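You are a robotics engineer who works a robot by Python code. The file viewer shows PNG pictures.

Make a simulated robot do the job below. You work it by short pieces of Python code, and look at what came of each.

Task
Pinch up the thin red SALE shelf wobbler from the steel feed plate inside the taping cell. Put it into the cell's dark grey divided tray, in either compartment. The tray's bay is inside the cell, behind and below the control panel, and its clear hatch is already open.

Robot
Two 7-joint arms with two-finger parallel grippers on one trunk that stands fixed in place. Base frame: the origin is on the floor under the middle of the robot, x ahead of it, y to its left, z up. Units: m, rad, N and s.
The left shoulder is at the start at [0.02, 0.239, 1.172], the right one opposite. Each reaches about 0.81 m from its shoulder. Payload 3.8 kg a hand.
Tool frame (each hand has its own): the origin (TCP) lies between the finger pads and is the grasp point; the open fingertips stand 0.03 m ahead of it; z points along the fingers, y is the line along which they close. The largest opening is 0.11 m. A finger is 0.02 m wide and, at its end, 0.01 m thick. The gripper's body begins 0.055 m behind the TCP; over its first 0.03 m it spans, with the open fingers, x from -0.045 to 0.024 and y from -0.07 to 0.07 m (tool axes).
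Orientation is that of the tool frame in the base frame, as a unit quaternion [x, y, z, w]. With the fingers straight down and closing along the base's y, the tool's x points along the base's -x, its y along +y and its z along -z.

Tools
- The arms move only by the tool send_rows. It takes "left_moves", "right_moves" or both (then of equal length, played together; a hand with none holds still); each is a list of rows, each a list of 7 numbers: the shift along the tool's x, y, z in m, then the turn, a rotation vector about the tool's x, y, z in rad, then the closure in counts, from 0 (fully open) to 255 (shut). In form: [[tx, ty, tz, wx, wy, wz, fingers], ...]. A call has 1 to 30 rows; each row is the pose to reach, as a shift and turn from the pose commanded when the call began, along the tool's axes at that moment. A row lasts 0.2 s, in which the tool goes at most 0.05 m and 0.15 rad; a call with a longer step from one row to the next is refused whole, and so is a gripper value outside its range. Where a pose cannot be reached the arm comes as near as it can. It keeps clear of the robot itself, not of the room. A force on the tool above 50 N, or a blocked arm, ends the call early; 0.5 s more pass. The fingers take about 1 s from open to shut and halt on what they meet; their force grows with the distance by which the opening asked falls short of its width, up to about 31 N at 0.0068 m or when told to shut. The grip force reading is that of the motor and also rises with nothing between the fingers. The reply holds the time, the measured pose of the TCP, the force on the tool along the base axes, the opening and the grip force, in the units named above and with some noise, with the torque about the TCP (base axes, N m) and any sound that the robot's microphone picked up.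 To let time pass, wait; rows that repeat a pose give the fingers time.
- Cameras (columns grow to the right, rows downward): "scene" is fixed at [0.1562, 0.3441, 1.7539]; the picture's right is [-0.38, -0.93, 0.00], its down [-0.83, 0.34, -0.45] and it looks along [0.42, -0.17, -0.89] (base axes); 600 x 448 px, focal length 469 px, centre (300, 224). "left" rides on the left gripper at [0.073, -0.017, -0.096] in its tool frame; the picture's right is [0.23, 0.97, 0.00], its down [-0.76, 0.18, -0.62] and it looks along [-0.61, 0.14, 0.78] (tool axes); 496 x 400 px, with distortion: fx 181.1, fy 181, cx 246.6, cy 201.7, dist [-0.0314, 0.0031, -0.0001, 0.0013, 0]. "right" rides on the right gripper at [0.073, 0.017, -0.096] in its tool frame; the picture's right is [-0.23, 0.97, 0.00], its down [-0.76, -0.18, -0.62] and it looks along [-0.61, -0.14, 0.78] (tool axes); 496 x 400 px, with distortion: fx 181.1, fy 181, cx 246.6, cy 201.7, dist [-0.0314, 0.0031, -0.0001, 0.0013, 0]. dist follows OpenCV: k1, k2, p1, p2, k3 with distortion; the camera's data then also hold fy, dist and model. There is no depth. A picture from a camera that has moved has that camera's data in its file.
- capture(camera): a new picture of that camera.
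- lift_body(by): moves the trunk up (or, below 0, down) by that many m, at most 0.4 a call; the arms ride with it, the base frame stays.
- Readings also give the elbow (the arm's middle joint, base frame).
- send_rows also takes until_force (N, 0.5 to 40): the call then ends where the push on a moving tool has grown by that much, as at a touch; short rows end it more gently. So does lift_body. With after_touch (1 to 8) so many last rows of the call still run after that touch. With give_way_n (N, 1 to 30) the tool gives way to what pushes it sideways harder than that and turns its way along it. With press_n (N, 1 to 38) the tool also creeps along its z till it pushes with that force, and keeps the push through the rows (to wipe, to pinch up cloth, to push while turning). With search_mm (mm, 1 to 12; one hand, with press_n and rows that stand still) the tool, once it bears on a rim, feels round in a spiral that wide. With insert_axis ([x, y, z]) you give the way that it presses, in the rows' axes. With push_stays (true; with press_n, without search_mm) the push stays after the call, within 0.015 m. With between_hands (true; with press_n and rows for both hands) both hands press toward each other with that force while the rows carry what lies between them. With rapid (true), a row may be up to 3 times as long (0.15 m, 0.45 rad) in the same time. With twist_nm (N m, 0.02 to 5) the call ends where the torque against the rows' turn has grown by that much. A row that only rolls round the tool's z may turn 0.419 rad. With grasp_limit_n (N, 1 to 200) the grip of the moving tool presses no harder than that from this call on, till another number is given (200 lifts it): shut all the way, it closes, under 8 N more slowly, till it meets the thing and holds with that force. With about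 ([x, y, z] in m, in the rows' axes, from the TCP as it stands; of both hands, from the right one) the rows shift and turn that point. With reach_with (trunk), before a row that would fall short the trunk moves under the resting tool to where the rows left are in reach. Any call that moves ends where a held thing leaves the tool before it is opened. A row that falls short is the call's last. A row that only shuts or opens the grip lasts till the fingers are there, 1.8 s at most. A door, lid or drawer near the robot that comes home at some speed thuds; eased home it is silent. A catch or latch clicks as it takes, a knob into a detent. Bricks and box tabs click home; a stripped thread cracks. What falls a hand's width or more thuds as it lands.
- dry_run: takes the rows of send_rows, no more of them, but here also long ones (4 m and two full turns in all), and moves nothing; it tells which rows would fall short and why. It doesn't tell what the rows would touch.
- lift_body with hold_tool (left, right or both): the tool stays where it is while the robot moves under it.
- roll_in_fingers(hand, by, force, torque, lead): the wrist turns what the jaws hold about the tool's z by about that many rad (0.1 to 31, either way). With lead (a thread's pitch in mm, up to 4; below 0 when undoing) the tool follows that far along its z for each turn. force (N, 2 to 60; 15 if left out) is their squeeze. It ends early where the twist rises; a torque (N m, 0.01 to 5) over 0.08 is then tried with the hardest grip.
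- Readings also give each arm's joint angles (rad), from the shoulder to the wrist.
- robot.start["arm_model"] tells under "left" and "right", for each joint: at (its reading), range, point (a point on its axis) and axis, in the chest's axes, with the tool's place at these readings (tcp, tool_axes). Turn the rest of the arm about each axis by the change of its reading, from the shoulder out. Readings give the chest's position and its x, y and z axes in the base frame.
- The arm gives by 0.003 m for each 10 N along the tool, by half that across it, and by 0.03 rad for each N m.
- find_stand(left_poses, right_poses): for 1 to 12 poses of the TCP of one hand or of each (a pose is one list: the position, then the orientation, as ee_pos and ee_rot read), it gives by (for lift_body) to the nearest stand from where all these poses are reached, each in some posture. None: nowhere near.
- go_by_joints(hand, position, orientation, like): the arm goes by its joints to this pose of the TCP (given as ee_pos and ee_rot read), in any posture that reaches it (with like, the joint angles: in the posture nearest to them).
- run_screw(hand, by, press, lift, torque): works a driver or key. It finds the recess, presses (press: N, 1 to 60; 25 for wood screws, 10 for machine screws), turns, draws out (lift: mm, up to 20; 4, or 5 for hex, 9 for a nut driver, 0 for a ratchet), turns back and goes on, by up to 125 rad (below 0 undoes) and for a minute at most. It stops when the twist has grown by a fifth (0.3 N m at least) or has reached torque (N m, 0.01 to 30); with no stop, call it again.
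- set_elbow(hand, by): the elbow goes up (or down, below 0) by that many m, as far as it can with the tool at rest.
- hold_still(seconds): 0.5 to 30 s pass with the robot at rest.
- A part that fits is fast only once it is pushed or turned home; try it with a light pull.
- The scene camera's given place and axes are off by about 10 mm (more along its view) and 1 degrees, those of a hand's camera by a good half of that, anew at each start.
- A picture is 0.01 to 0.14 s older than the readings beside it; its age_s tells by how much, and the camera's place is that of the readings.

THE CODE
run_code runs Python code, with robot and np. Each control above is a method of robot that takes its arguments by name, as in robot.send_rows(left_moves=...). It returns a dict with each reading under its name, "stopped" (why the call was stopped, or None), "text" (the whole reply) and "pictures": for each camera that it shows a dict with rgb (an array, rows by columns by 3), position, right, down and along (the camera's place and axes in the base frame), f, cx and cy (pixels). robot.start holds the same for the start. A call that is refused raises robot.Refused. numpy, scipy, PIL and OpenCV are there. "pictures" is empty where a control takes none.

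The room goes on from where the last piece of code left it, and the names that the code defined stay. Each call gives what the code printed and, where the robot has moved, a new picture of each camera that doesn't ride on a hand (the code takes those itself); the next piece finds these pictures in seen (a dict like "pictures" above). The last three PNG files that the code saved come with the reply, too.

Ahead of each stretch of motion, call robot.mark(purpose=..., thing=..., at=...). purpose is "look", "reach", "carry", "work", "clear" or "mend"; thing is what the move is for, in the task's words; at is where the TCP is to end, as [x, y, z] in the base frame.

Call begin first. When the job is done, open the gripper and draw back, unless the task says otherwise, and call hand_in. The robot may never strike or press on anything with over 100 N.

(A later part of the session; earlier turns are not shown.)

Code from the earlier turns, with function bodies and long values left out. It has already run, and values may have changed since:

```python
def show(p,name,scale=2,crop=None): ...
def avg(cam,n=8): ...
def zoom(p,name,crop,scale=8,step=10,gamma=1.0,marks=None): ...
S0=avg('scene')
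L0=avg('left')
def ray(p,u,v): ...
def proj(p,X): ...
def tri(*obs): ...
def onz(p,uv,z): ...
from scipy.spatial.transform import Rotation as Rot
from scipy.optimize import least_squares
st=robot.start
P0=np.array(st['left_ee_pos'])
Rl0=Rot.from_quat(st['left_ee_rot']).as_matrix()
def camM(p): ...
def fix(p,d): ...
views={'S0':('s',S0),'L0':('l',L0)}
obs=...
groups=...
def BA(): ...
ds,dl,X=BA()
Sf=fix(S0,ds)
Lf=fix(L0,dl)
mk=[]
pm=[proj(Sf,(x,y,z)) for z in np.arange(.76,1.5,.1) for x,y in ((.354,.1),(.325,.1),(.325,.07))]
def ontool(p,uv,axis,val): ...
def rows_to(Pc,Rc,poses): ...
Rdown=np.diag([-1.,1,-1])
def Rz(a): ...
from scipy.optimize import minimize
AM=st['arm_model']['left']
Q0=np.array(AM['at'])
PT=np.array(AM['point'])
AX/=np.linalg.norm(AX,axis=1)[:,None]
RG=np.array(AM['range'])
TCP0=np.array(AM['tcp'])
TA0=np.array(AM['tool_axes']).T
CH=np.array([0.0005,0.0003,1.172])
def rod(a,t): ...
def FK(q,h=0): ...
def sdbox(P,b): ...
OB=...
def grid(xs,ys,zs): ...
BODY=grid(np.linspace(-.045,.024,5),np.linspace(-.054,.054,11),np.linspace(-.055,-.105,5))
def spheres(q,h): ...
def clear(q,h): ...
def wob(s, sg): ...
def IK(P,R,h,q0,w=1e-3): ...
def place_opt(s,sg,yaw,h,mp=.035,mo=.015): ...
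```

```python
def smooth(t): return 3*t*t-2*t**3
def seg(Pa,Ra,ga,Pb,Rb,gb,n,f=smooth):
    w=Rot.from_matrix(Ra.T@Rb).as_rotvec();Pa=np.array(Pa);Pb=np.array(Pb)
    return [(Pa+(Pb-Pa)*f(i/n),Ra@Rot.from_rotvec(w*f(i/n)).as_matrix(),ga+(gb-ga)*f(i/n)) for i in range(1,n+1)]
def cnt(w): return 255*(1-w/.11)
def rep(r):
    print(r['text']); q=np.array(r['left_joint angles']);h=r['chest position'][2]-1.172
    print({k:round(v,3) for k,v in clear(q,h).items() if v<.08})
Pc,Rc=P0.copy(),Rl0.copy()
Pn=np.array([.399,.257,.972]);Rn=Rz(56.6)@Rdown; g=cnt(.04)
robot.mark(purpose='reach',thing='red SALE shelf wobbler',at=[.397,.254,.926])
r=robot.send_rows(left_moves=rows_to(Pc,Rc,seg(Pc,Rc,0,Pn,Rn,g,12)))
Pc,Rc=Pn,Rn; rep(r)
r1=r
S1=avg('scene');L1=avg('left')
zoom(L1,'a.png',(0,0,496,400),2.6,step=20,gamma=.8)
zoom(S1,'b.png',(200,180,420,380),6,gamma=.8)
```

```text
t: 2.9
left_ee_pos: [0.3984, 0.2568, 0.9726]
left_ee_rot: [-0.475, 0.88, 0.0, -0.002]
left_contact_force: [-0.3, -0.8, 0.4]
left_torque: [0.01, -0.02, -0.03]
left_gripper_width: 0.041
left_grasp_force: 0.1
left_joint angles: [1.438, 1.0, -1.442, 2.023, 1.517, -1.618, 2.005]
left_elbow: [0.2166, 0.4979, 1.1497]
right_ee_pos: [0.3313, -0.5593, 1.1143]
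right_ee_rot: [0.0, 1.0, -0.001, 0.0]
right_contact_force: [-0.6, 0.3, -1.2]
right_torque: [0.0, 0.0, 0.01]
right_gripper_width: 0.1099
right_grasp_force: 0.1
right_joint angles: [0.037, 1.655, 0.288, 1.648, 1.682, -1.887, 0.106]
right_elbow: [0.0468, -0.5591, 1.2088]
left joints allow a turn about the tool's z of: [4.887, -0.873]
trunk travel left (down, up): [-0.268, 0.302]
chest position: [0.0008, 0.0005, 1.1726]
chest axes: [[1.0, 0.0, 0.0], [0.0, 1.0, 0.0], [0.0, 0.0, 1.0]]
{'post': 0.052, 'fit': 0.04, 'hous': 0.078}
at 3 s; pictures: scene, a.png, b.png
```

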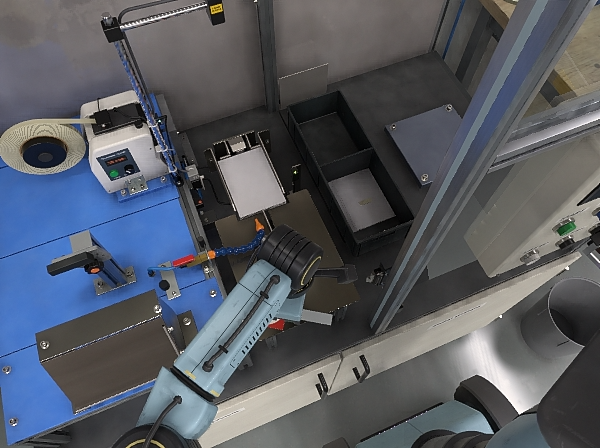

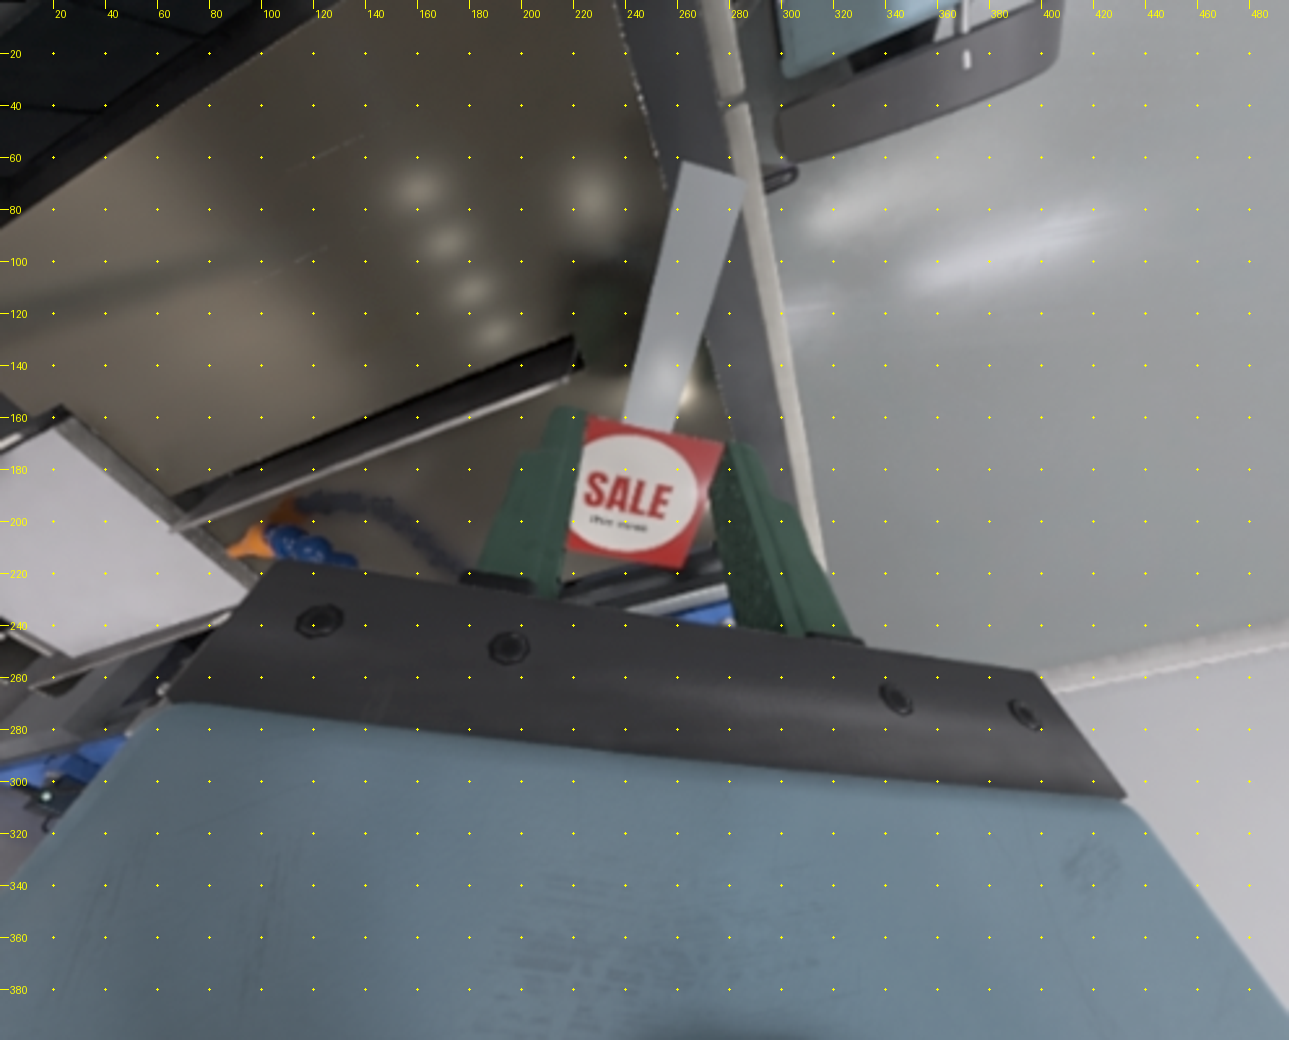

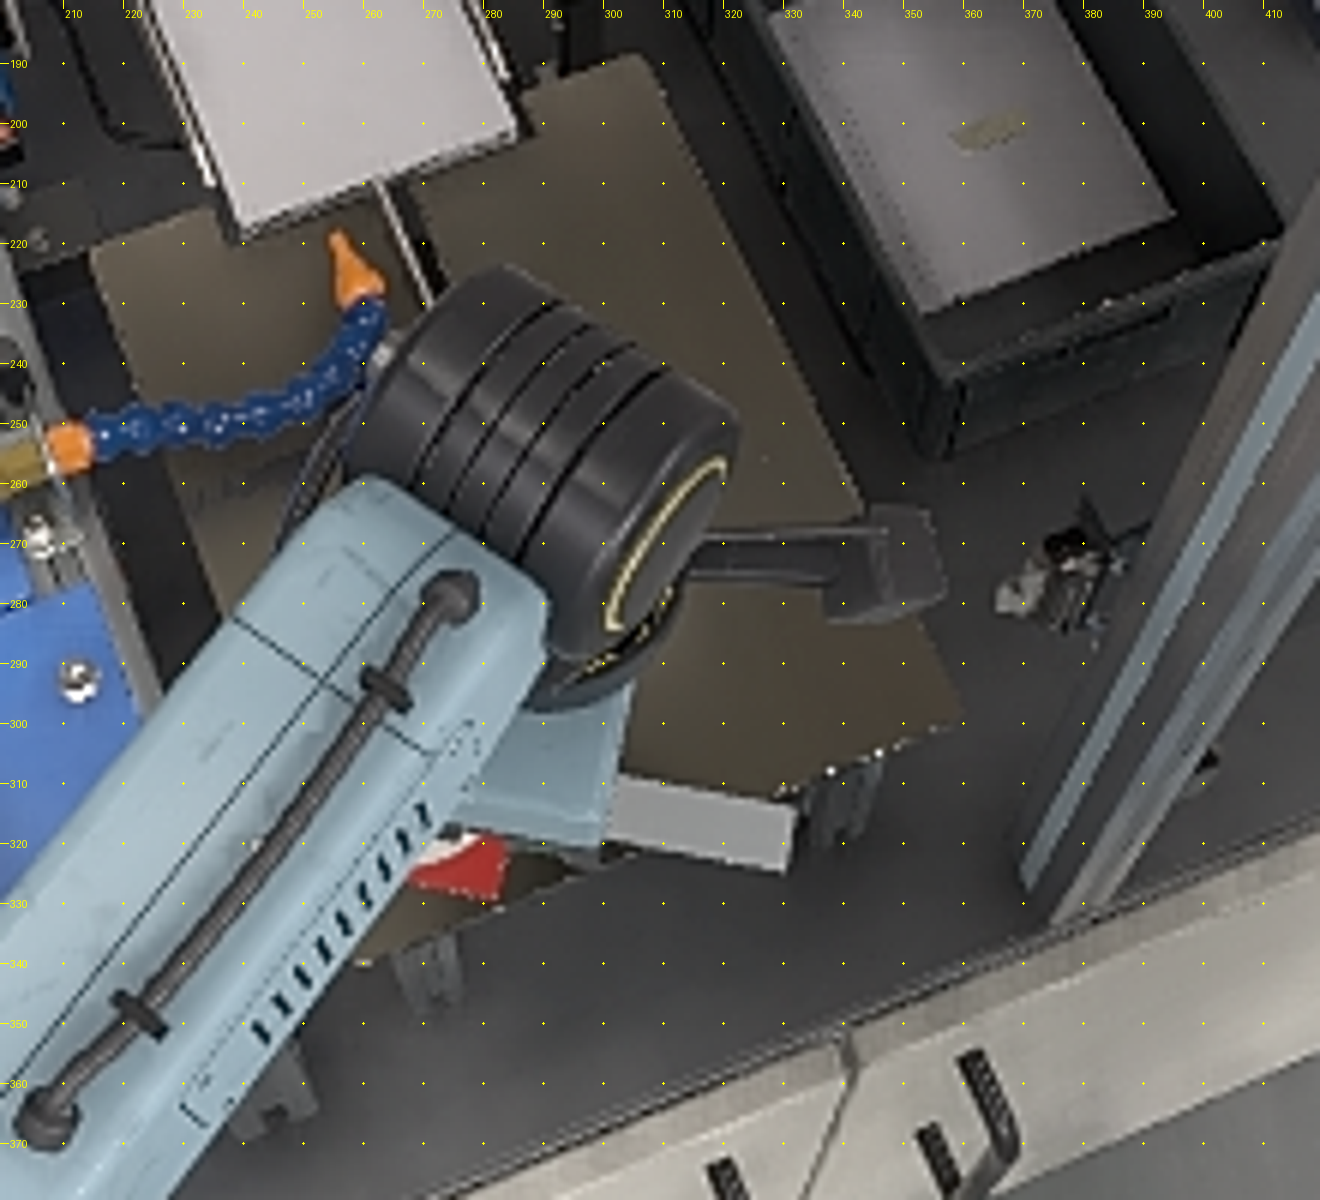

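```python
zoom(L1,'a.png',(195,50,315,230),7,gamma=.8,marks=[proj(fix(L1,dl),X[n]) for n in groups[0]])
zoom(L1,'b.png',(0,130,160,330),6,gamma=.8)
zoom(S1,'c.png',(190,110,330,240),8,gamma=.7)
```

```text
at 3 s; pictures: a.png, b.png, c.png
```

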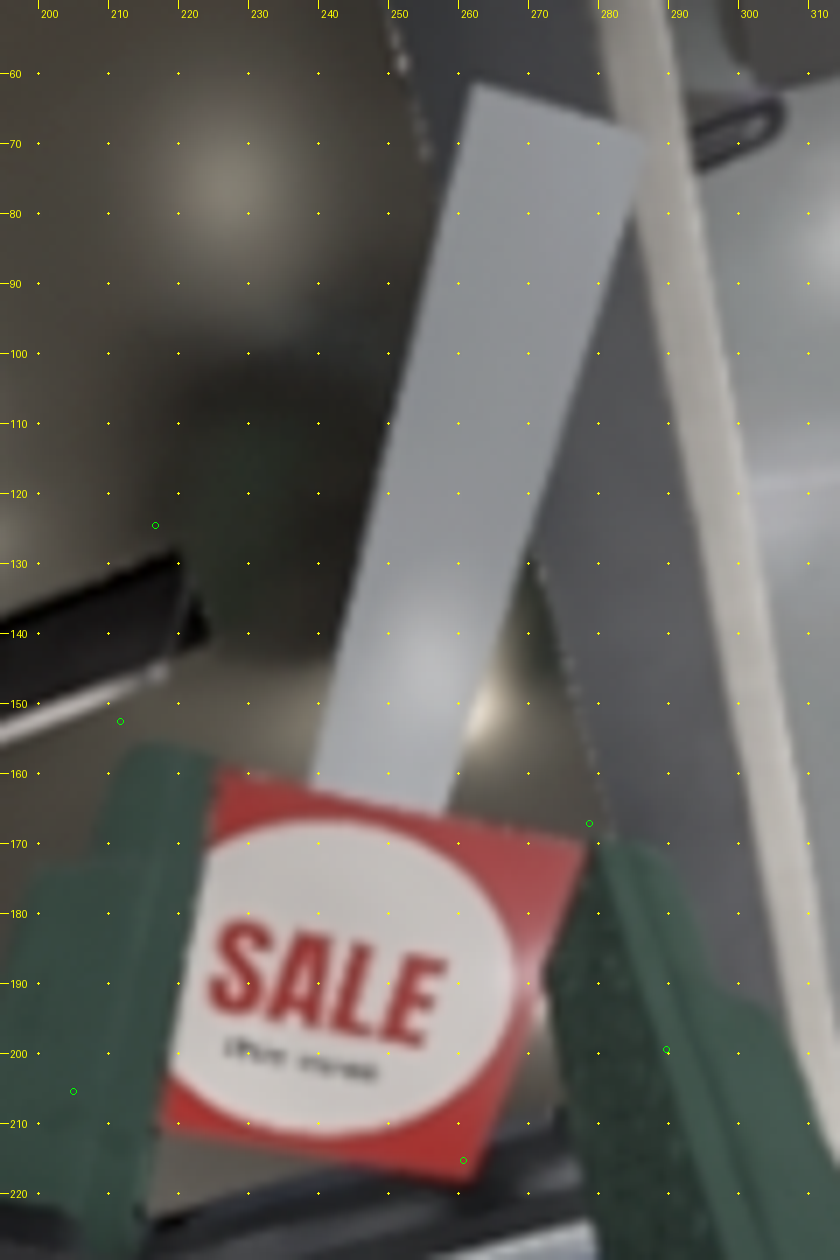

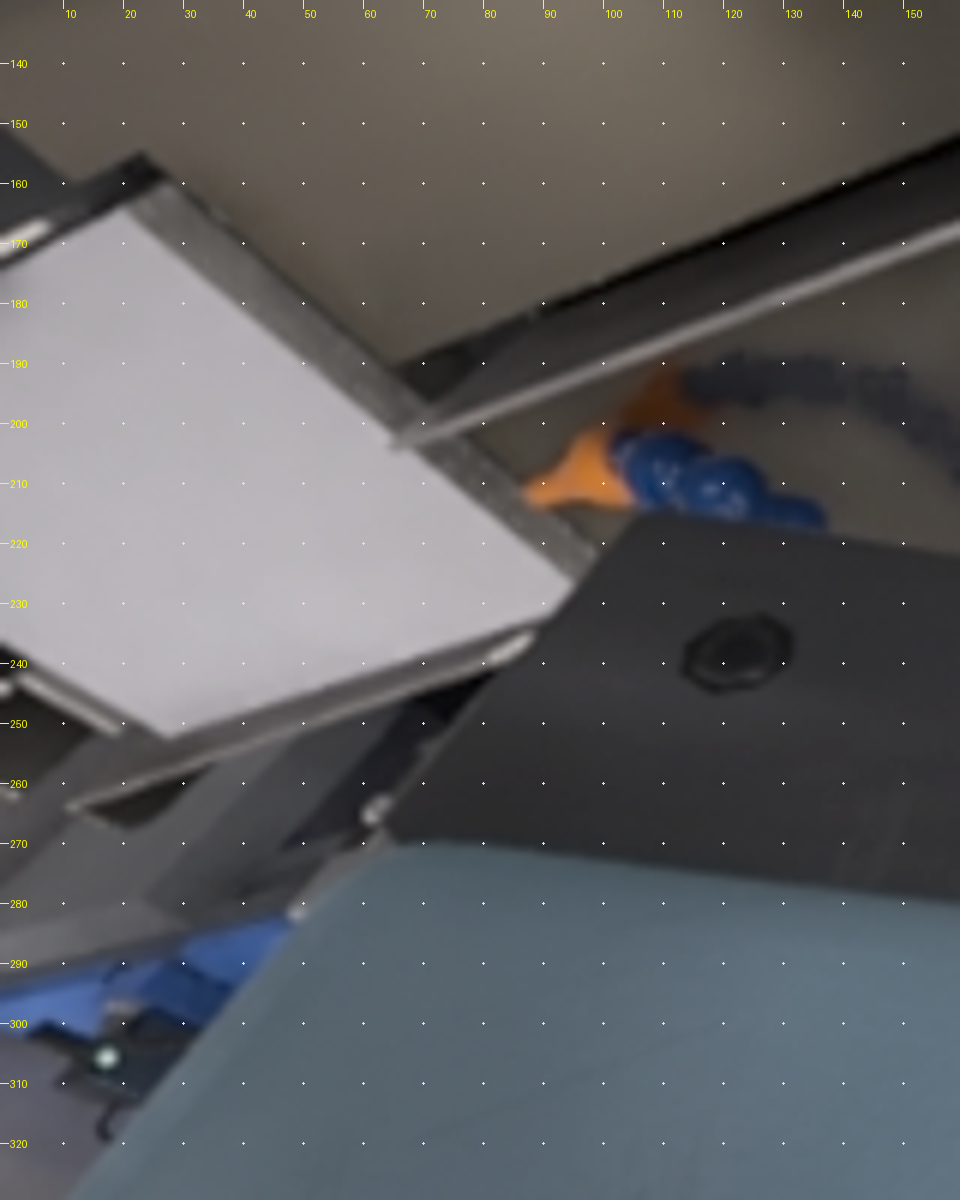

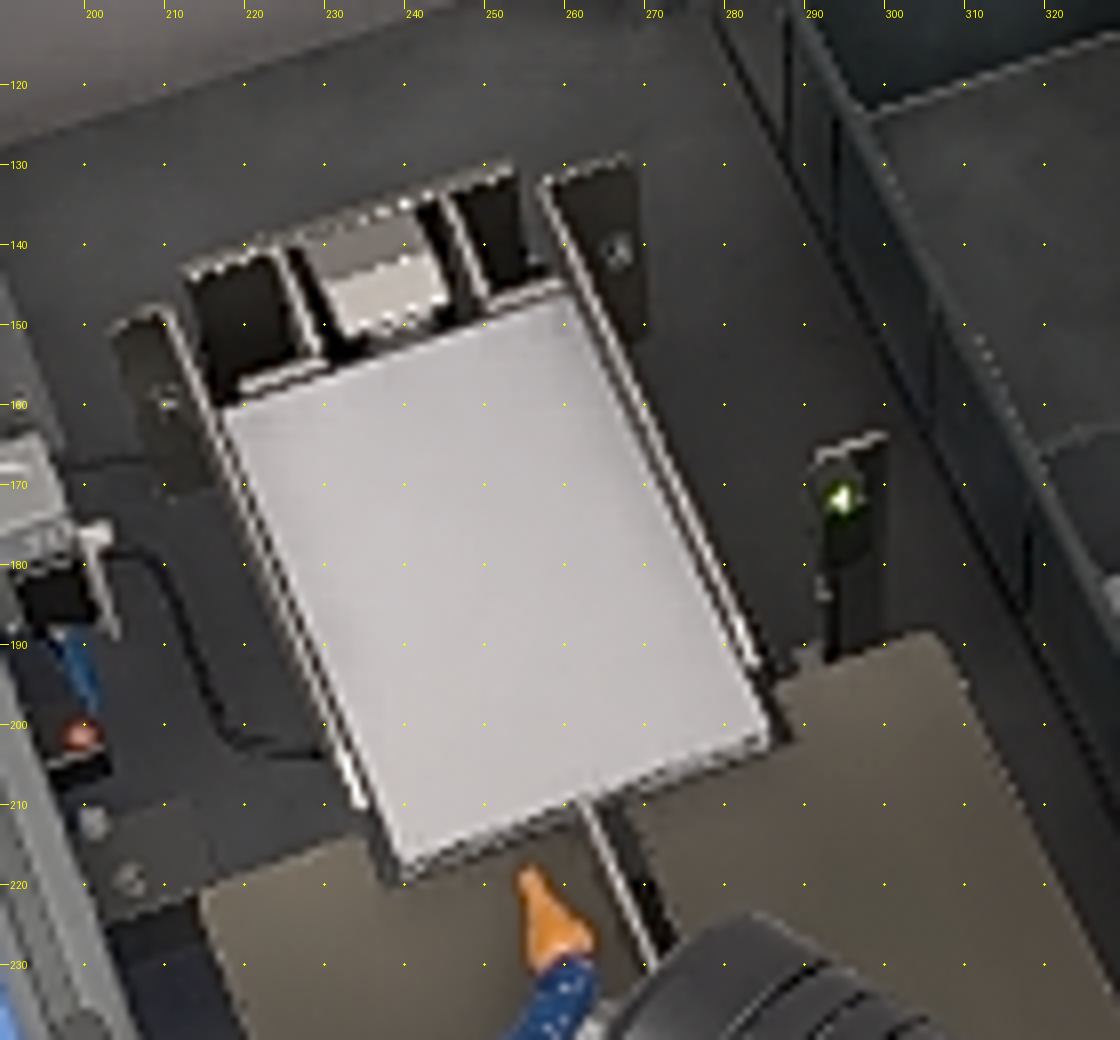

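```python
views['L1']=('l',L1)
obs['C']['L1']=(278.8,169.8);obs['D']['L1']=(262,218.6);obs['slotR']['L1']=(220.3,127.8);obs['noz']['L1']=(87,212)
obs['sbF']={'S0':(287.3,305.6),'L0':(188.7,41.7),'L1':(238.7,162)}
obs['sbN']={'S0':(285,316.3),'L0':(198,27.7),'L1':(257.7,165.7)}
obs['seF']={'S0':(332.4,313.9),'L1':(262,61)}
obs['seN']={'S0':(330.6,325),'L1':(287.3,69)}
obs['mNR']={'S0':(285.6,200.8),'L1':(20,163.8)}
obs['mFL']={'S0':(217,160.8),'L1':(27.5,253)}
obs['rod']={'S0':(262.3,209.5),'L1':(65,203)}
obs['pFL']={'S0':(214,221.3),'L0':(218.5,182.5)}
groups[0]=['A','B','C','D','pNL','slotR','pFR','sbF','sbN','pFL']
ds,dl,X=BA(); Sf=fix(S0,ds)
P1=np.array(r1['left_ee_pos']);R1=Rot.from_quat(r1['left_ee_rot']).as_matrix()
for n in ('sbF','sbN','seF','seN','A','B','C','D','slotR'): print(n,R1.T@(X[n]-P1))
print(FK(np.array(r1['left_joint angles']))[:2],R1)
```

```text
cost 15.812278381697435 ds [ 0.0003 -0.0061  0.0109 -0.002   0.0036  0.0109] dl [-0.004   0.0019  0.0013  0.0011  0.0054  0.0072]
A [0.4726 0.3074 0.9002] [0.001  0.0012 0.0021]
B [0.4336 0.2492 0.9003] [0.0009 0.0011 0.0021]
C [0.3756 0.2878 0.8996] [0.0008 0.0012 0.0019]
D [0.4138 0.3472 0.9006] [0.0009 0.0013 0.0018]
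pNL [0.3735 0.3346 0.9002] [0.0009 0.0013 0.0021]
slotR [0.4165 0.2269 0.8998] [0.0009 0.0009 0.0021]
pFR [0.6329 0.1306 0.9004] [0.0017 0.0021 0.0021]
tNR [ 0.5016 -0.0671  0.8461] [0.0023 0.0037 0.0057]
tNL [0.4997 0.0729 0.8455] [0.002  0.0026 0.0057]
tDR [ 0.7057 -0.068   0.8458] [0.0038 0.004  0.0057]
tDL [0.7059 0.0665 0.8455] [0.0036 0.0032 0.0057]
papNR [ 0.5542 -0.0649  0.7703] [0.0028 0.0041 0.0072]
papFR [ 0.7004 -0.0662  0.7704] [0.0041 0.0044 0.0073]
b1 [ 0.6199 -0.1789  0.7745] [0.0038 0.0053 0.0078]
b2 [ 0.7866 -0.1818  0.7743] [0.0053 0.0058 0.0078]
bb1 [0.4018 0.3864 0.9109] [0.0011 0.0014 0.0041]
bb2 [0.4864 0.3829 0.9109] [0.0017 0.0015 0.0043]
bl1 [0.3689 0.3706 0.9084] [0.001  0.0014 0.0037]
bl2 [0.5166 0.3695 0.9083] [0.002  0.0015 0.004 ]
br1 [0.3747 0.4312 0.9138] [0.0012 0.0017 0.0034]
br2 [0.4707 0.4301 0.9139] [0.0016 0.0017 0.0035]
noz [0.6029 0.2548 0.9103] [0.0018 0.0013 0.0025]
sbF [0.4129 0.2636 0.9003] [0.0007 0.001  0.0019]
sbN [0.3958 0.2747 0.9001] [0.0007 0.0011 0.0019]
seF [0.3659 0.1935 0.9024] [0.0007 0.0007 0.0043]
seN [0.3491 0.2049 0.8999] [0.0009 0.0008 0.0035]
mNR [0.6179 0.1831 0.9071] [0.0027 0.0012 0.0029]
mFL [0.7647 0.283  0.9097] [0.0032 0.0021 0.0032]
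rod [0.6156 0.2352 0.9105] [0.0024 0.0013 0.0027]
pFL [0.6335 0.3344 0.9001] [0.0019 0.0017 0.0021]
sbF [-0.0139 -0.0085  0.0722]
sbN [-0.0138  0.0118  0.0725]
seF [ 0.0705 -0.0077  0.0705]
seN [0.0702 0.0126 0.073 ]
A [-0.0833 -0.0344  0.0721]
B [-0.0132 -0.0337  0.0722]
C [-0.0137  0.0359  0.073 ]
D [-0.0842  0.0366  0.0718]
slotR [ 0.0149 -0.0317  0.0728]
(array([0.3991, 0.2569, 0.9716]), array([[-0.5505, -0.8348, -0.0032],
       [-0.8348,  0.5505, -0.0011],
       [ 0.0027,  0.0021, -1.    ]])) [[-0.5488 -0.836  -0.0035]
 [-0.836   0.5488 -0.0019]
 [ 0.0035  0.0019 -1.    ]]
at 3 s; pictures: none, as the robot has not moved
```

```python
G=np.array([.3956,.2559,.934]);Rg=Rz(56.2)@Rdown
poses=seg(Pc,Rc,g,G,Rg,g,8,f=lambda t:t*(1.35-.35*t))+[(G-[0,0,.001*i],Rg,g) for i in range(1,11)]
robot.mark(purpose='reach',thing='red SALE shelf wobbler',at=[.3956,.2559,.93])
r=robot.send_rows(left_moves=rows_to(Pc,Rc,poses),until_force=2.5)
rep(r);r2=r
L2=avg('left')
zoom(L2,'a.png',(170,60,330,250),6,gamma=.8)
```

```text
t: 6.5
left_ee_pos: [0.396, 0.2553, 0.9305]
left_ee_rot: [-0.471, 0.882, -0.001, -0.001]
left_contact_force: [0.1, 1.0, -0.9]
left_torque: [-0.01, 0.02, -0.02]
left_gripper_width: 0.041
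left_grasp_force: 0.0
left_joint angles: [1.356, 0.998, -1.475, 2.023, 1.431, -1.543, 2.0]
left_elbow: [0.2153, 0.4952, 1.1348]
right_ee_pos: [0.3313, -0.5593, 1.114]
right_ee_rot: [0.0, 1.0, -0.001, 0.0]
right_contact_force: [1.0, 0.1, -1.2]
right_torque: [0.0, -0.04, -0.02]
right_gripper_width: 0.1099
right_grasp_force: 0.0
right_joint angles: [0.037, 1.653, 0.288, 1.648, 1.682, -1.887, 0.106]
right_elbow: [0.0468, -0.5591, 1.2088]
left joints allow a turn about the tool's z of: [4.887, -1.047]
trunk travel left (down, up): [-0.269, 0.301]
chest position: [0.0008, 0.0005, 1.1726]
chest axes: [[1.0, 0.0, 0.0], [0.0, 1.0, 0.0], [0.0, 0.0, 1.0]]
stopped in row 15 (left hand): the force on the tool changed by as much as was asked; the commanded pose now lies on the row's line, as far along as the tool got
{'post': 0.051, 'fit': 0.017, 'hous': 0.06, 'hose': 0.073}
at 6 s; pictures: scene, a.png
```

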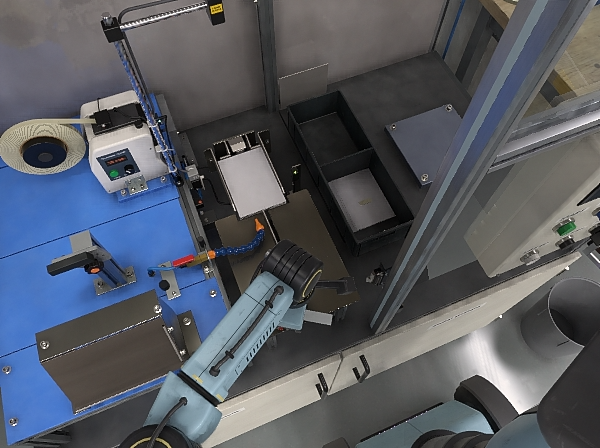

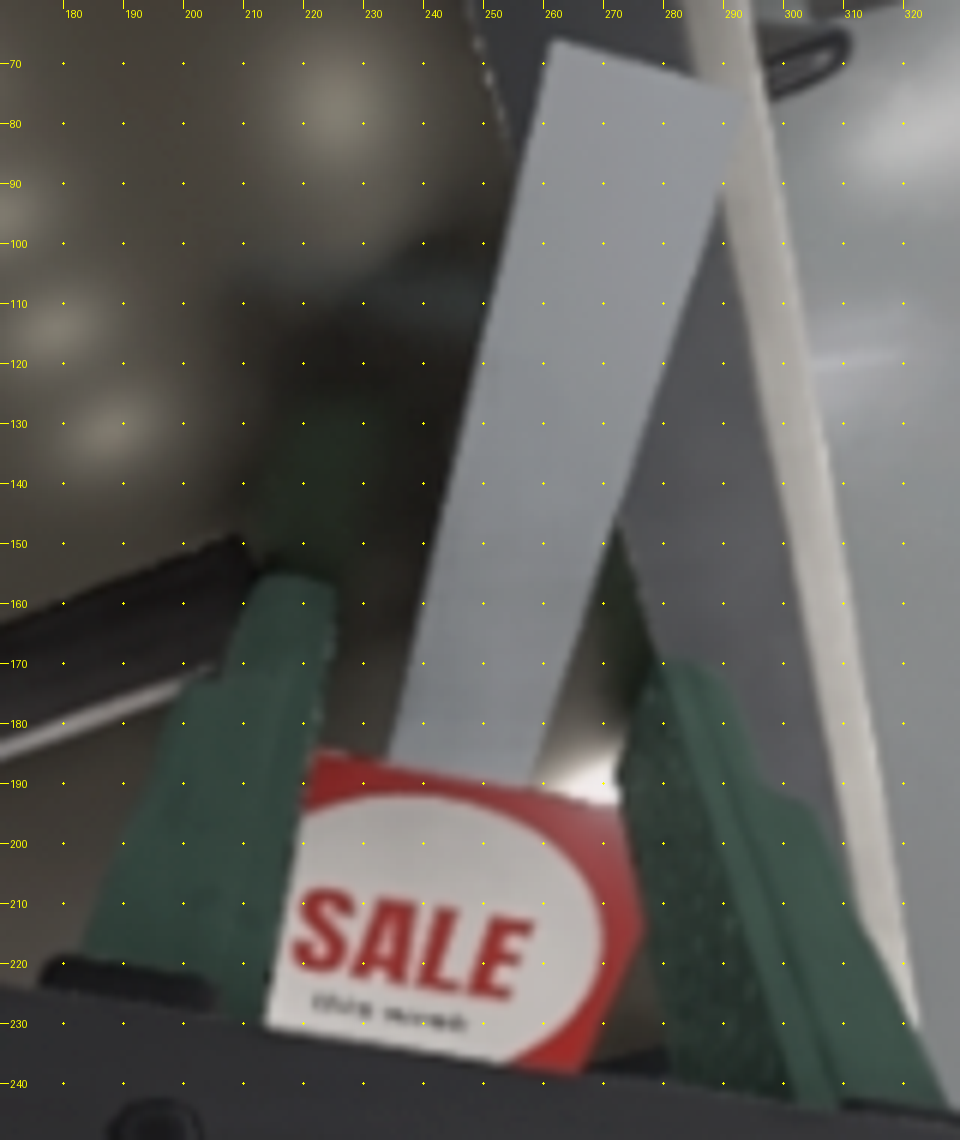

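```python
robot.mark(purpose='reach',thing='red SALE shelf wobbler',at=[.3956,.2559,.93])
r=robot.send_rows(left_moves=[[0,0,0,0,0,0,g]]*2+[[0,0,0,0,0,0,255]]*2,press_n=4,grasp_limit_n=7)
rep(r);r3=r
L3=avg('left')
zoom(L3,'a.png',(170,60,330,250),6,gamma=.8)
```

```text
t: 9.0
left_ee_pos: [0.3958, 0.2552, 0.9305]
left_ee_rot: [-0.471, 0.882, -0.001, 0.0]
left_contact_force: [0.3, 0.9, 6.3]
left_mean force: [-0.29, 0.29, 3.5]
left_torque: [0.01, 0.07, -0.02]
left_gripper_width: 0.0199
left_grasp_force: 7.7
left_joint angles: [1.354, 0.998, -1.475, 2.025, 1.428, -1.545, 2.002]
left_elbow: [0.2153, 0.4952, 1.1348]
right_ee_pos: [0.3311, -0.5594, 1.1141]
right_ee_rot: [0.0, 1.0, -0.001, 0.0]
right_contact_force: [0.1, -0.5, -0.3]
right_mean force: [0.04, -0.19, 0.2]
right_torque: [0.01, -0.01, -0.01]
right_gripper_width: 0.1099
right_grasp_force: 0.1
right_joint angles: [0.037, 1.653, 0.288, 1.648, 1.682, -1.887, 0.106]
right_elbow: [0.0468, -0.5591, 1.2088]
left joints allow a turn about the tool's z of: [4.887, -1.047]
trunk travel left (down, up): [-0.269, 0.301]
chest position: [0.0006, 0.0004, 1.1727]
chest axes: [[1.0, 0.0, 0.0002], [0.0, 1.0, 0.0001], [-0.0002, -0.0001, 1.0]]
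{'post': 0.051, 'fit': 0.016, 'hous': 0.06, 'hose': 0.073}
at 9 s; pictures: scene, a.png
```

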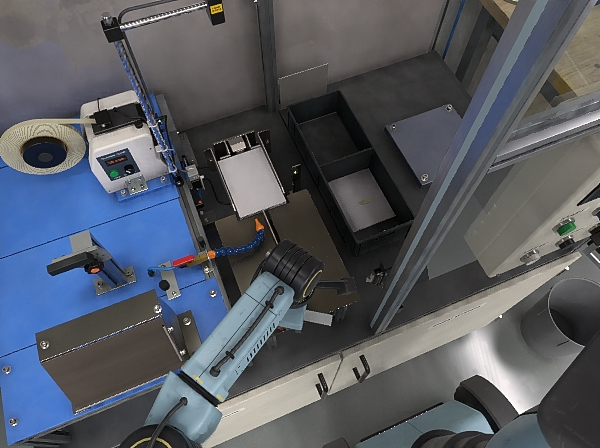

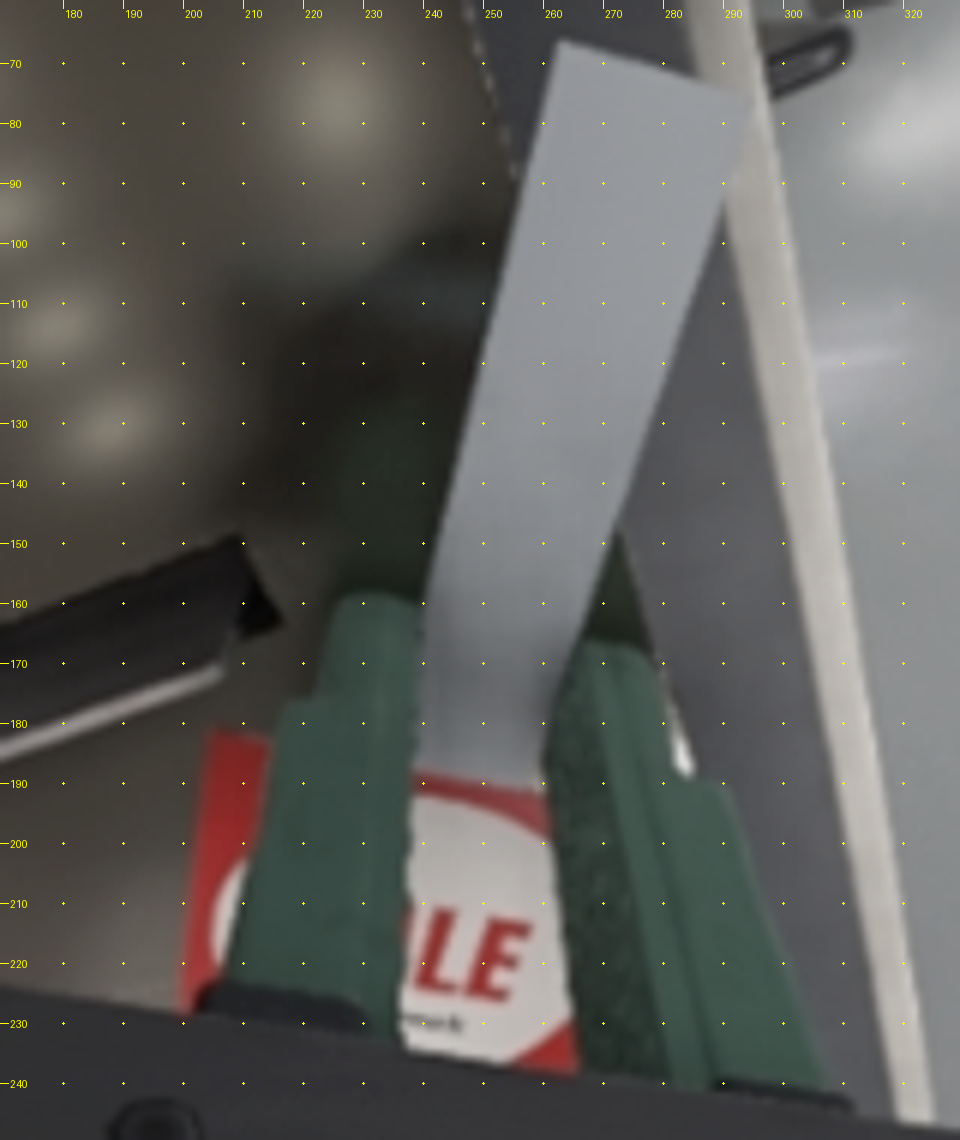

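```python
for n,uv in {'post far-left':(367.5,318),'post2':(375,334),'post3':(384,330),'traybase':(355,256)}.items(): print(n,onz(Sf,uv,.765))
for z in (.97,1.0,1.03): print([onz(Sf,uv,z) for uv in ((365,280),(380,262),(391,267),(382,287))])
print('sens',[onz(Sf,(296,165),z) for z in (.9,.92,.94,.96)])
OB.update({'post':[(.322,.365),(.062,.106),(.7,2)],'fit':[(.358,.40),(.06,.14),(.94,1.04)],'plate':[(.372,.634),(.13,.335),(.89,.90)],
'wL':[(.499,.9),(.064,.073),(.7,.846)],'wR':[(.499,.9),(-.072,-.065),(.7,.846)],'wN':[(.498,.505),(-.072,.073),(.7,.846)],'wD':[(.703,.709),(-.072,.073),(.7,.846)],'sens':[(.635,.69),(.125,.17),(.7,.96)]})
def simpath(q,poses,h=0,sub=3):
    out=[];P,R,_,_=FK(q,h)
    for Pn,Rn,_ in poses:
        for Pi,Ri,_ in seg(P,R,0,Pn,Rn,0,sub,f=lambda t:t): q,e=IK(Pi,Ri,h,q,w=2e-3)
        P,R=Pn,Rn; out.append((q,e))
    return out
o=simpath(Q0,seg(P0,Rl0,0,Pc,Rc,0,12)+seg(Pc,Rc,0,[.396,.2553,.9305],Rg,0,3))
print(o[11][0],r1['left_joint angles']);print(o[-1][0],r2['left_joint angles'])
def Rt(yaw,pitch,roll): return Rot.from_euler('zyx',[yaw,pitch,roll],degrees=True).as_matrix()@Rdown
q3=np.array(r3['left_joint angles'])
way=[([.396,.2553,.93],Rg),([.40,.258,.975],Rg),([.47,.22,.99],Rt(35,0,0)),([.55,.12,.98],Rt(8,-3,-8)),([.585,.035,.94],Rt(0,-4,-16)),([.585,.025,.88],Rt(0,-4,-18)),([.585,.024,.818],Rt(0,-4,-18))]
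poses=[]
for (a,A),(b,B) in zip(way,way[1:]): poses+=seg(a,A,255,b,B,255,3,f=lambda t:t)
for (q,e),(P,R,_) in zip(simpath(q3,poses),poses): print(P,q.round(2),round(e,4),FK(q)[2][3].round(3),{k:round(v,3) for k,v in clear(q,0).items() if v<.05})
```

```text
post far-left [0.361  0.1038 0.765 ]
post2 [0.3243 0.1046 0.765 ]
post3 [0.3245 0.0833 0.765 ]
traybase [0.5001 0.066  0.765 ]
[array([0.3825, 0.1269, 0.97  ]), array([0.4026, 0.0872, 0.97  ]), array([0.3865, 0.0736, 0.97  ]), array([0.3595, 0.1054, 0.97  ])]
[array([0.3742, 0.1351, 1.    ]), array([0.3934, 0.097 , 1.    ]), array([0.378 , 0.0839, 1.    ]), array([0.3521, 0.1145, 1.    ])]
[array([0.3658, 0.1434, 1.03  ]), array([0.3843, 0.1067, 1.03  ]), array([0.3694, 0.0942, 1.03  ]), array([0.3446, 0.1235, 1.03  ])]
sens [array([0.6952, 0.1282, 0.9   ]), array([0.6827, 0.1332, 0.92  ]), array([0.6702, 0.1382, 0.94  ]), array([0.6577, 0.1432, 0.96  ])]
[ 1.3022  0.9849 -1.2736  2.026   1.4692 -1.6994  2.0003] [1.438, 1.0, -1.442, 2.023, 1.517, -1.618, 2.005]
[ 1.2282  0.9853 -1.3179  2.0247  1.3872 -1.6204  1.9918] [1.356, 0.998, -1.475, 2.023, 1.431, -1.543, 2.0]
[0.3973 0.2562 0.945 ] [ 1.38  1.   -1.46  2.03  1.46 -1.57  2.  ] 0.0 [0.217 0.494 1.138] {'post': 0.048, 'fit': 0.015}
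[0.3987 0.2571 0.96  ] [ 1.41  1.   -1.44  2.03  1.49 -1.6   2.  ] 0.0 [0.217 0.495 1.143] {'post': 0.048, 'fit': 0.023}
[0.4   0.258 0.975] [ 1.43  1.   -1.43  2.02  1.52 -1.63  2.  ] 0.0 [0.218 0.495 1.149] {'post': 0.049, 'fit': 0.034}
[0.4233 0.2453 0.98  ] [ 1.45  0.92 -1.43  1.93  1.52 -1.64  1.85] 0.0 [0.237 0.479 1.15 ] {'post': 0.044, 'fit': 0.032}
[0.4467 0.2327 0.985 ] [ 1.47  0.85 -1.43  1.83  1.52 -1.65  1.71] 0.0 [0.255 0.461 1.152] {'post': 0.043, 'fit': 0.033}
[0.47 0.22 0.99] [ 1.49  0.77 -1.43  1.72  1.52 -1.66  1.55] 0.0 [0.272 0.443 1.155] {'post': 0.047, 'fit': 0.037}
[0.4967 0.1867 0.9867] [ 1.48  0.67 -1.43  1.61  1.51 -1.61  1.39] 0.0 [0.291 0.415 1.151] {'post': 0.047, 'fit': 0.037}
[0.5233 0.1533 0.9833] [ 1.47  0.56 -1.42  1.47  1.5  -1.56  1.2 ] 0.0 [0.308 0.385 1.148] {'fit': 0.044}
[0.55 0.12 0.98] [ 1.47  0.44 -1.41  1.31  1.5  -1.52  1.  ] 0.0 [0.323 0.351 1.146] {}
[0.5617 0.0917 0.9667] [ 1.44  0.37 -1.41  1.22  1.5  -1.46  0.94] 0.0 [0.33  0.328 1.137] {}
[0.5733 0.0633 0.9533] [ 1.42  0.29 -1.4   1.12  1.5  -1.4   0.86] 0.0 [0.335 0.303 1.129] {'sens': 0.043}
[0.585 0.035 0.94 ] [ 1.4   0.2  -1.39  0.99  1.5  -1.35  0.77] 0.0 [0.338 0.274 1.121] {'sens': 0.032}
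[0.585  0.0317 0.92  ] [ 1.36  0.19 -1.4   0.97  1.49 -1.31  0.75] 0.0 [0.337 0.271 1.111] {'sens': 0.026}
[0.585  0.0283 0.9   ] [ 1.33  0.18 -1.4   0.94  1.49 -1.28  0.73] 0.0 [0.335 0.267 1.1  ] {'fit': 0.047, 'plate': 0.049, 'sens': 0.023}
[0.585 0.025 0.88 ] [ 1.3   0.16 -1.41  0.91  1.48 -1.24  0.71] 0.0 [0.333 0.261 1.09 ] {'fit': 0.037, 'plate': 0.04, 'sens': 0.021}
[0.585  0.0247 0.8593] [ 1.27  0.14 -1.41  0.86  1.47 -1.21  0.68] 0.0 [0.331 0.255 1.08 ] {'fit': 0.029, 'plate': 0.034, 'sens': 0.02}
[0.585  0.0243 0.8387] [ 1.24  0.12 -1.42  0.81  1.47 -1.17  0.65] 0.0 [0.328 0.248 1.071] {'fit': 0.023, 'plate': 0.028, 'wL': 0.031, 'sens': 0.02}
[0.585 0.024 0.818] [ 1.21  0.09 -1.42  0.75  1.47 -1.14  0.61] 0.0 [0.325 0.239 1.062] {'fit': 0.018, 'plate': 0.022, 'wL': 0.013, 'wN': 0.05, 'sens': 0.021}
at 9 s; pictures: none, as the robot has not moved
```

```python
Pc=np.array([.3956,.2559,.930]);Rc=Rg
Pn=np.array([.402,.259,.972])
robot.mark(purpose='carry',thing='red SALE shelf wobbler',at=[.585,.024,.82])
r=robot.send_rows(left_moves=rows_to(Pc,Rc,[(Pc+(Pn-Pc)*np.array([smooth(t)**2,smooth(t)**2,smooth(t)]),Rc,255) for t in np.arange(1,7)/6]))
Pc=Pn;rep(r);r4=r
L4=avg('left')
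zoom(L4,'a.png',(170,60,330,250),6,gamma=.8)
```

```text
t: 10.6
left_ee_pos: [0.4023, 0.2579, 0.9701]
left_ee_rot: [-0.471, 0.882, -0.001, 0.001]
left_contact_force: [0.4, -0.6, 0.1]
left_torque: [0.03, 0.05, -0.02]
left_gripper_width: 0.0199
left_grasp_force: 7.4
left_joint angles: [1.417, 0.998, -1.422, 2.012, 1.504, -1.623, 1.986]
left_elbow: [0.2175, 0.4942, 1.1453]
right_ee_pos: [0.3313, -0.5593, 1.1141]
right_ee_rot: [0.0, 1.0, -0.001, 0.0]
right_contact_force: [0.3, -0.2, -0.3]
right_torque: [0.0, 0.0, 0.01]
right_gripper_width: 0.1099
right_grasp_force: 0.1
right_joint angles: [0.037, 1.653, 0.288, 1.648, 1.682, -1.887, 0.106]
right_elbow: [0.0468, -0.5591, 1.2088]
left joints allow a turn about the tool's z of: [4.887, -0.873]
trunk travel left (down, up): [-0.269, 0.301]
chest position: [0.0008, 0.0005, 1.1727]
chest axes: [[1.0, 0.0, 0.0], [0.0, 1.0, 0.0], [0.0, 0.0, 1.0]]
{'post': 0.05, 'fit': 0.031, 'hous': 0.075}
at 11 s; pictures: scene, a.png
```

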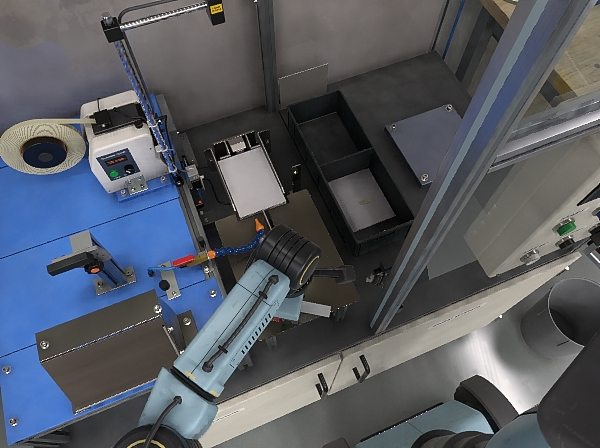

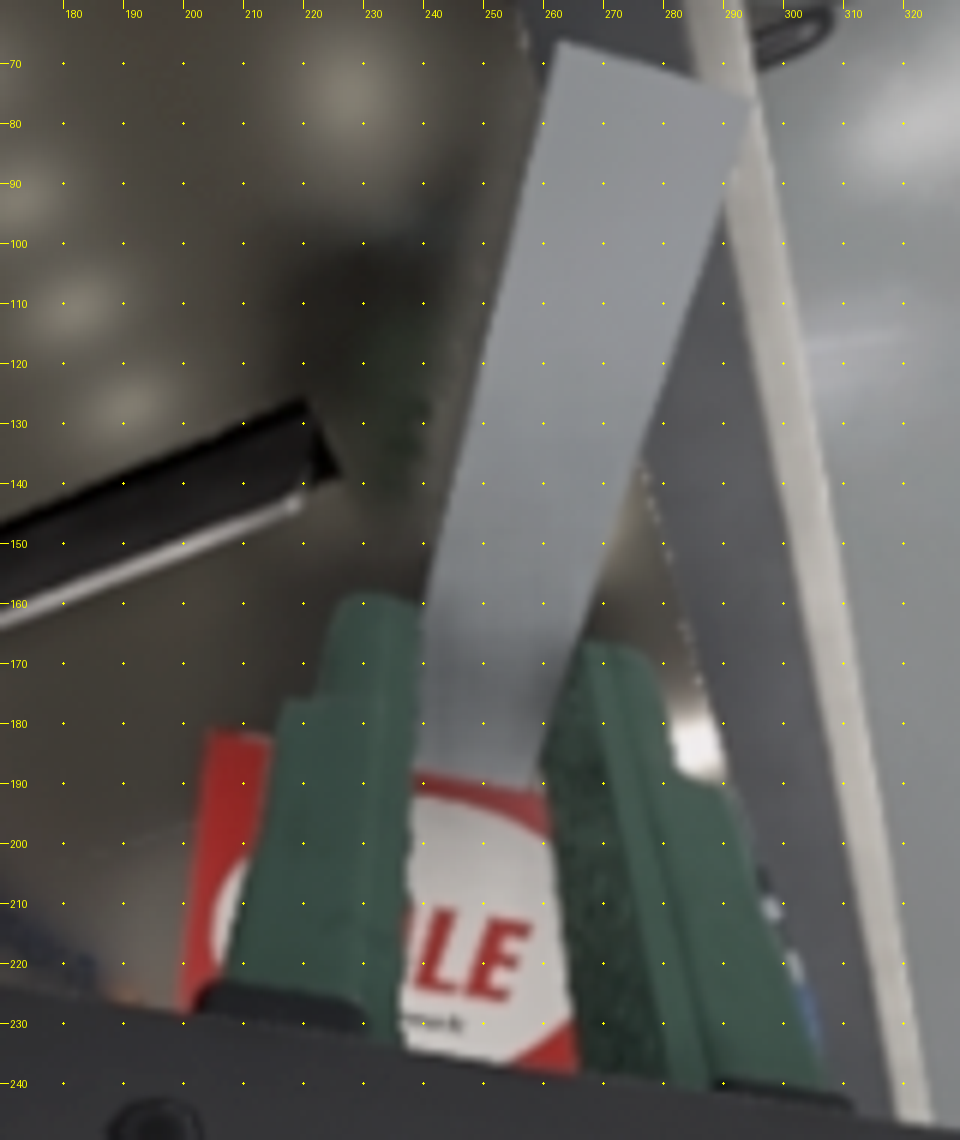

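```python
from scipy.interpolate import PchipInterpolator
WP=np.r_[grid(np.linspace(-.087,-.016,6),np.linspace(-.035,.035,6),[.03]),grid(np.linspace(-.016,.069,6),[-.01,.01],[.03])]
def wclear(P,R): return {k:round(float(sdbox(P+WP@R.T,b).min()),3) for k,b in OB.items() if sdbox(P+WP@R.T,b).min()<.04}
def spl(way,n,g):
    way=np.array(way,float); s=np.r_[0,np.cumsum(np.linalg.norm(np.diff(way[:,:3],axis=0),axis=1))]; f=PchipInterpolator(s/s[-1],way)
    return [(f(smooth(i/n))[:3],Rt(*f(smooth(i/n))[3:]),g) for i in range(1,n+1)]
way=[[*Pc,56.2,0,0],[.47,.222,1.0,35,0,-1],[.54,.125,1.0,10,-2,-8],[.578,.045,.975,1,-4,-15],[.585,.028,.925,0,-4,-17]]
poses=spl(way,18,255)
m=1
for (q,e),(P,R,_) in zip(simpath(np.array(r4['left_joint angles']),poses),poses):
    c=clear(q,0);w=wclear(P,R);m=min(m,*c.values(),*w.values()); print(P,{k:round(v,3) for k,v in c.items() if v<.05},w)
rows=rows_to(Pc,Rc,poses); d=robot.dry_run(left_moves=rows);print(d['text'],m)
if m>.02 and 'every row' in d['text']:
    robot.mark(purpose='carry',thing='red SALE shelf wobbler',at=[.585,.024,.82])
    r=robot.send_rows(left_moves=rows);Pc,Rc,_=poses[-1];rep(r);r5=r
    L5=avg('left');S5=avg('scene')
    zoom(L5,'a.png',(0,0,496,300),3,gamma=.55,step=20)
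    zoom(S5,'b.png',(220,100,440,340),5,gamma=.7)
```

```text
[0.4049 0.258  0.9735] {'fit': 0.033} {'blue': 0.035}
[0.4129 0.2551 0.9778] {'post': 0.05, 'fit': 0.035} {'hose': 0.037}
[0.4252 0.2499 0.9843] {'post': 0.049, 'fit': 0.039} {'hose': 0.022}
[0.4406 0.242  0.9919] {'post': 0.048, 'fit': 0.043} {'hose': 0.012}
[0.4578 0.2312 0.9983] {'post': 0.049, 'fit': 0.047} {'hose': 0.018}
[0.4753 0.2174 1.    ] {'fit': 0.049} {'fit': 0.038, 'hose': 0.018}
[0.4927 0.1986 1.    ] {} {'fit': 0.04, 'hose': 0.018}
[0.5097 0.1753 1.    ] {} {'sens': 0.033, 'hose': 0.017}
[0.5257 0.1497 1.    ] {} {'mag': 0.037, 'sens': 0.021}
[0.5402 0.1246 1.    ] {} {'mag': 0.036, 'sens': 0.014}
[0.5541 0.098  0.997 ] {} {'sens': 0.003}
[0.5664 0.0716 0.9897] {} {'sens': 0.02}
[0.5751 0.0518 0.9803] {} {}
[0.5798 0.0409 0.9696] {} {}
[0.5827 0.034  0.954 ] {'sens': 0.043} {}
[0.5843 0.0301 0.939 ] {'sens': 0.034} {}
[0.5849 0.0284 0.9287] {'sens': 0.031} {}
[0.585 0.028 0.925] {'sens': 0.03} {}
every row is in reach 0.003
at 11 s; pictures: scene
```

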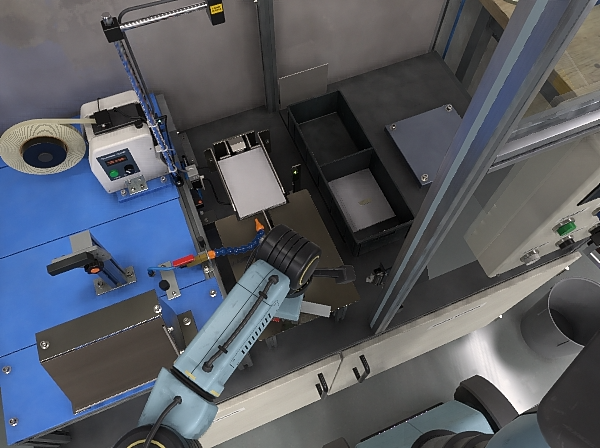

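```python
way=[[*Pc,56.2,0,0],[.465,.222,1.018,35,0,-1],[.535,.125,1.022,10,-2,-7],[.575,.045,.985,1,-4,-15],[.585,.028,.925,0,-4,-17]]
poses=spl(way,18,255)
m=1
for (q,e),(P,R,_) in zip(simpath(np.array(r4['left_joint angles']),poses),poses):
    c=clear(q,0);w=wclear(P,R);m=min(m,*c.values(),*w.values())
rows=rows_to(Pc,Rc,poses); d=robot.dry_run(left_moves=rows);print(d['text'],m)
if m>.02 and 'every row' in d['text']:
    robot.mark(purpose='carry',thing='red SALE shelf wobbler',at=[.585,.024,.82])
    r=robot.send_rows(left_moves=rows);Pc,Rc,_=poses[-1];rep(r);r5=r
    L5=avg('left');S5=avg('scene')
    zoom(L5,'a.png',(0,0,496,300),3,gamma=.55,step=20)
    zoom(S5,'b.png',(220,100,440,340),5,gamma=.7)
```

```text
every row is in reach 0.022
t: 14.7
left_ee_pos: [0.5853, 0.0276, 0.9223]
left_ee_rot: [-0.008, 0.989, -0.147, 0.035]
left_contact_force: [-0.1, 0.5, 0.3]
left_torque: [0.01, 0.01, -0.01]
left_gripper_width: 0.0199
left_grasp_force: 8.3
left_joint angles: [1.358, 0.178, -1.374, 0.963, 1.477, -1.325, 0.759]
left_elbow: [0.3375, 0.2703, 1.1116]
right_ee_pos: [0.3313, -0.5593, 1.1141]
right_ee_rot: [0.0, 1.0, -0.001, 0.0]
right_contact_force: [0.1, -0.5, -0.5]
right_torque: [-0.03, 0.02, 0.04]
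right_gripper_width: 0.1099
right_grasp_force: 0.1
right_joint angles: [0.037, 1.653, 0.286, 1.648, 1.682, -1.887, 0.106]
right_elbow: [0.0468, -0.5591, 1.2088]
left joints allow a turn about the tool's z of: [3.665, -2.269]
trunk travel left (down, up): [-0.269, 0.301]
chest position: [0.0008, 0.0005, 1.1728]
chest axes: [[1.0, 0.0, 0.0], [0.0, 1.0, 0.0], [0.0, 0.0, 1.0]]
{'fit': 0.057, 'plate': 0.069, 'mag': 0.072, 'sens': 0.031}
at 15 s; pictures: scene, a.png, b.png
```

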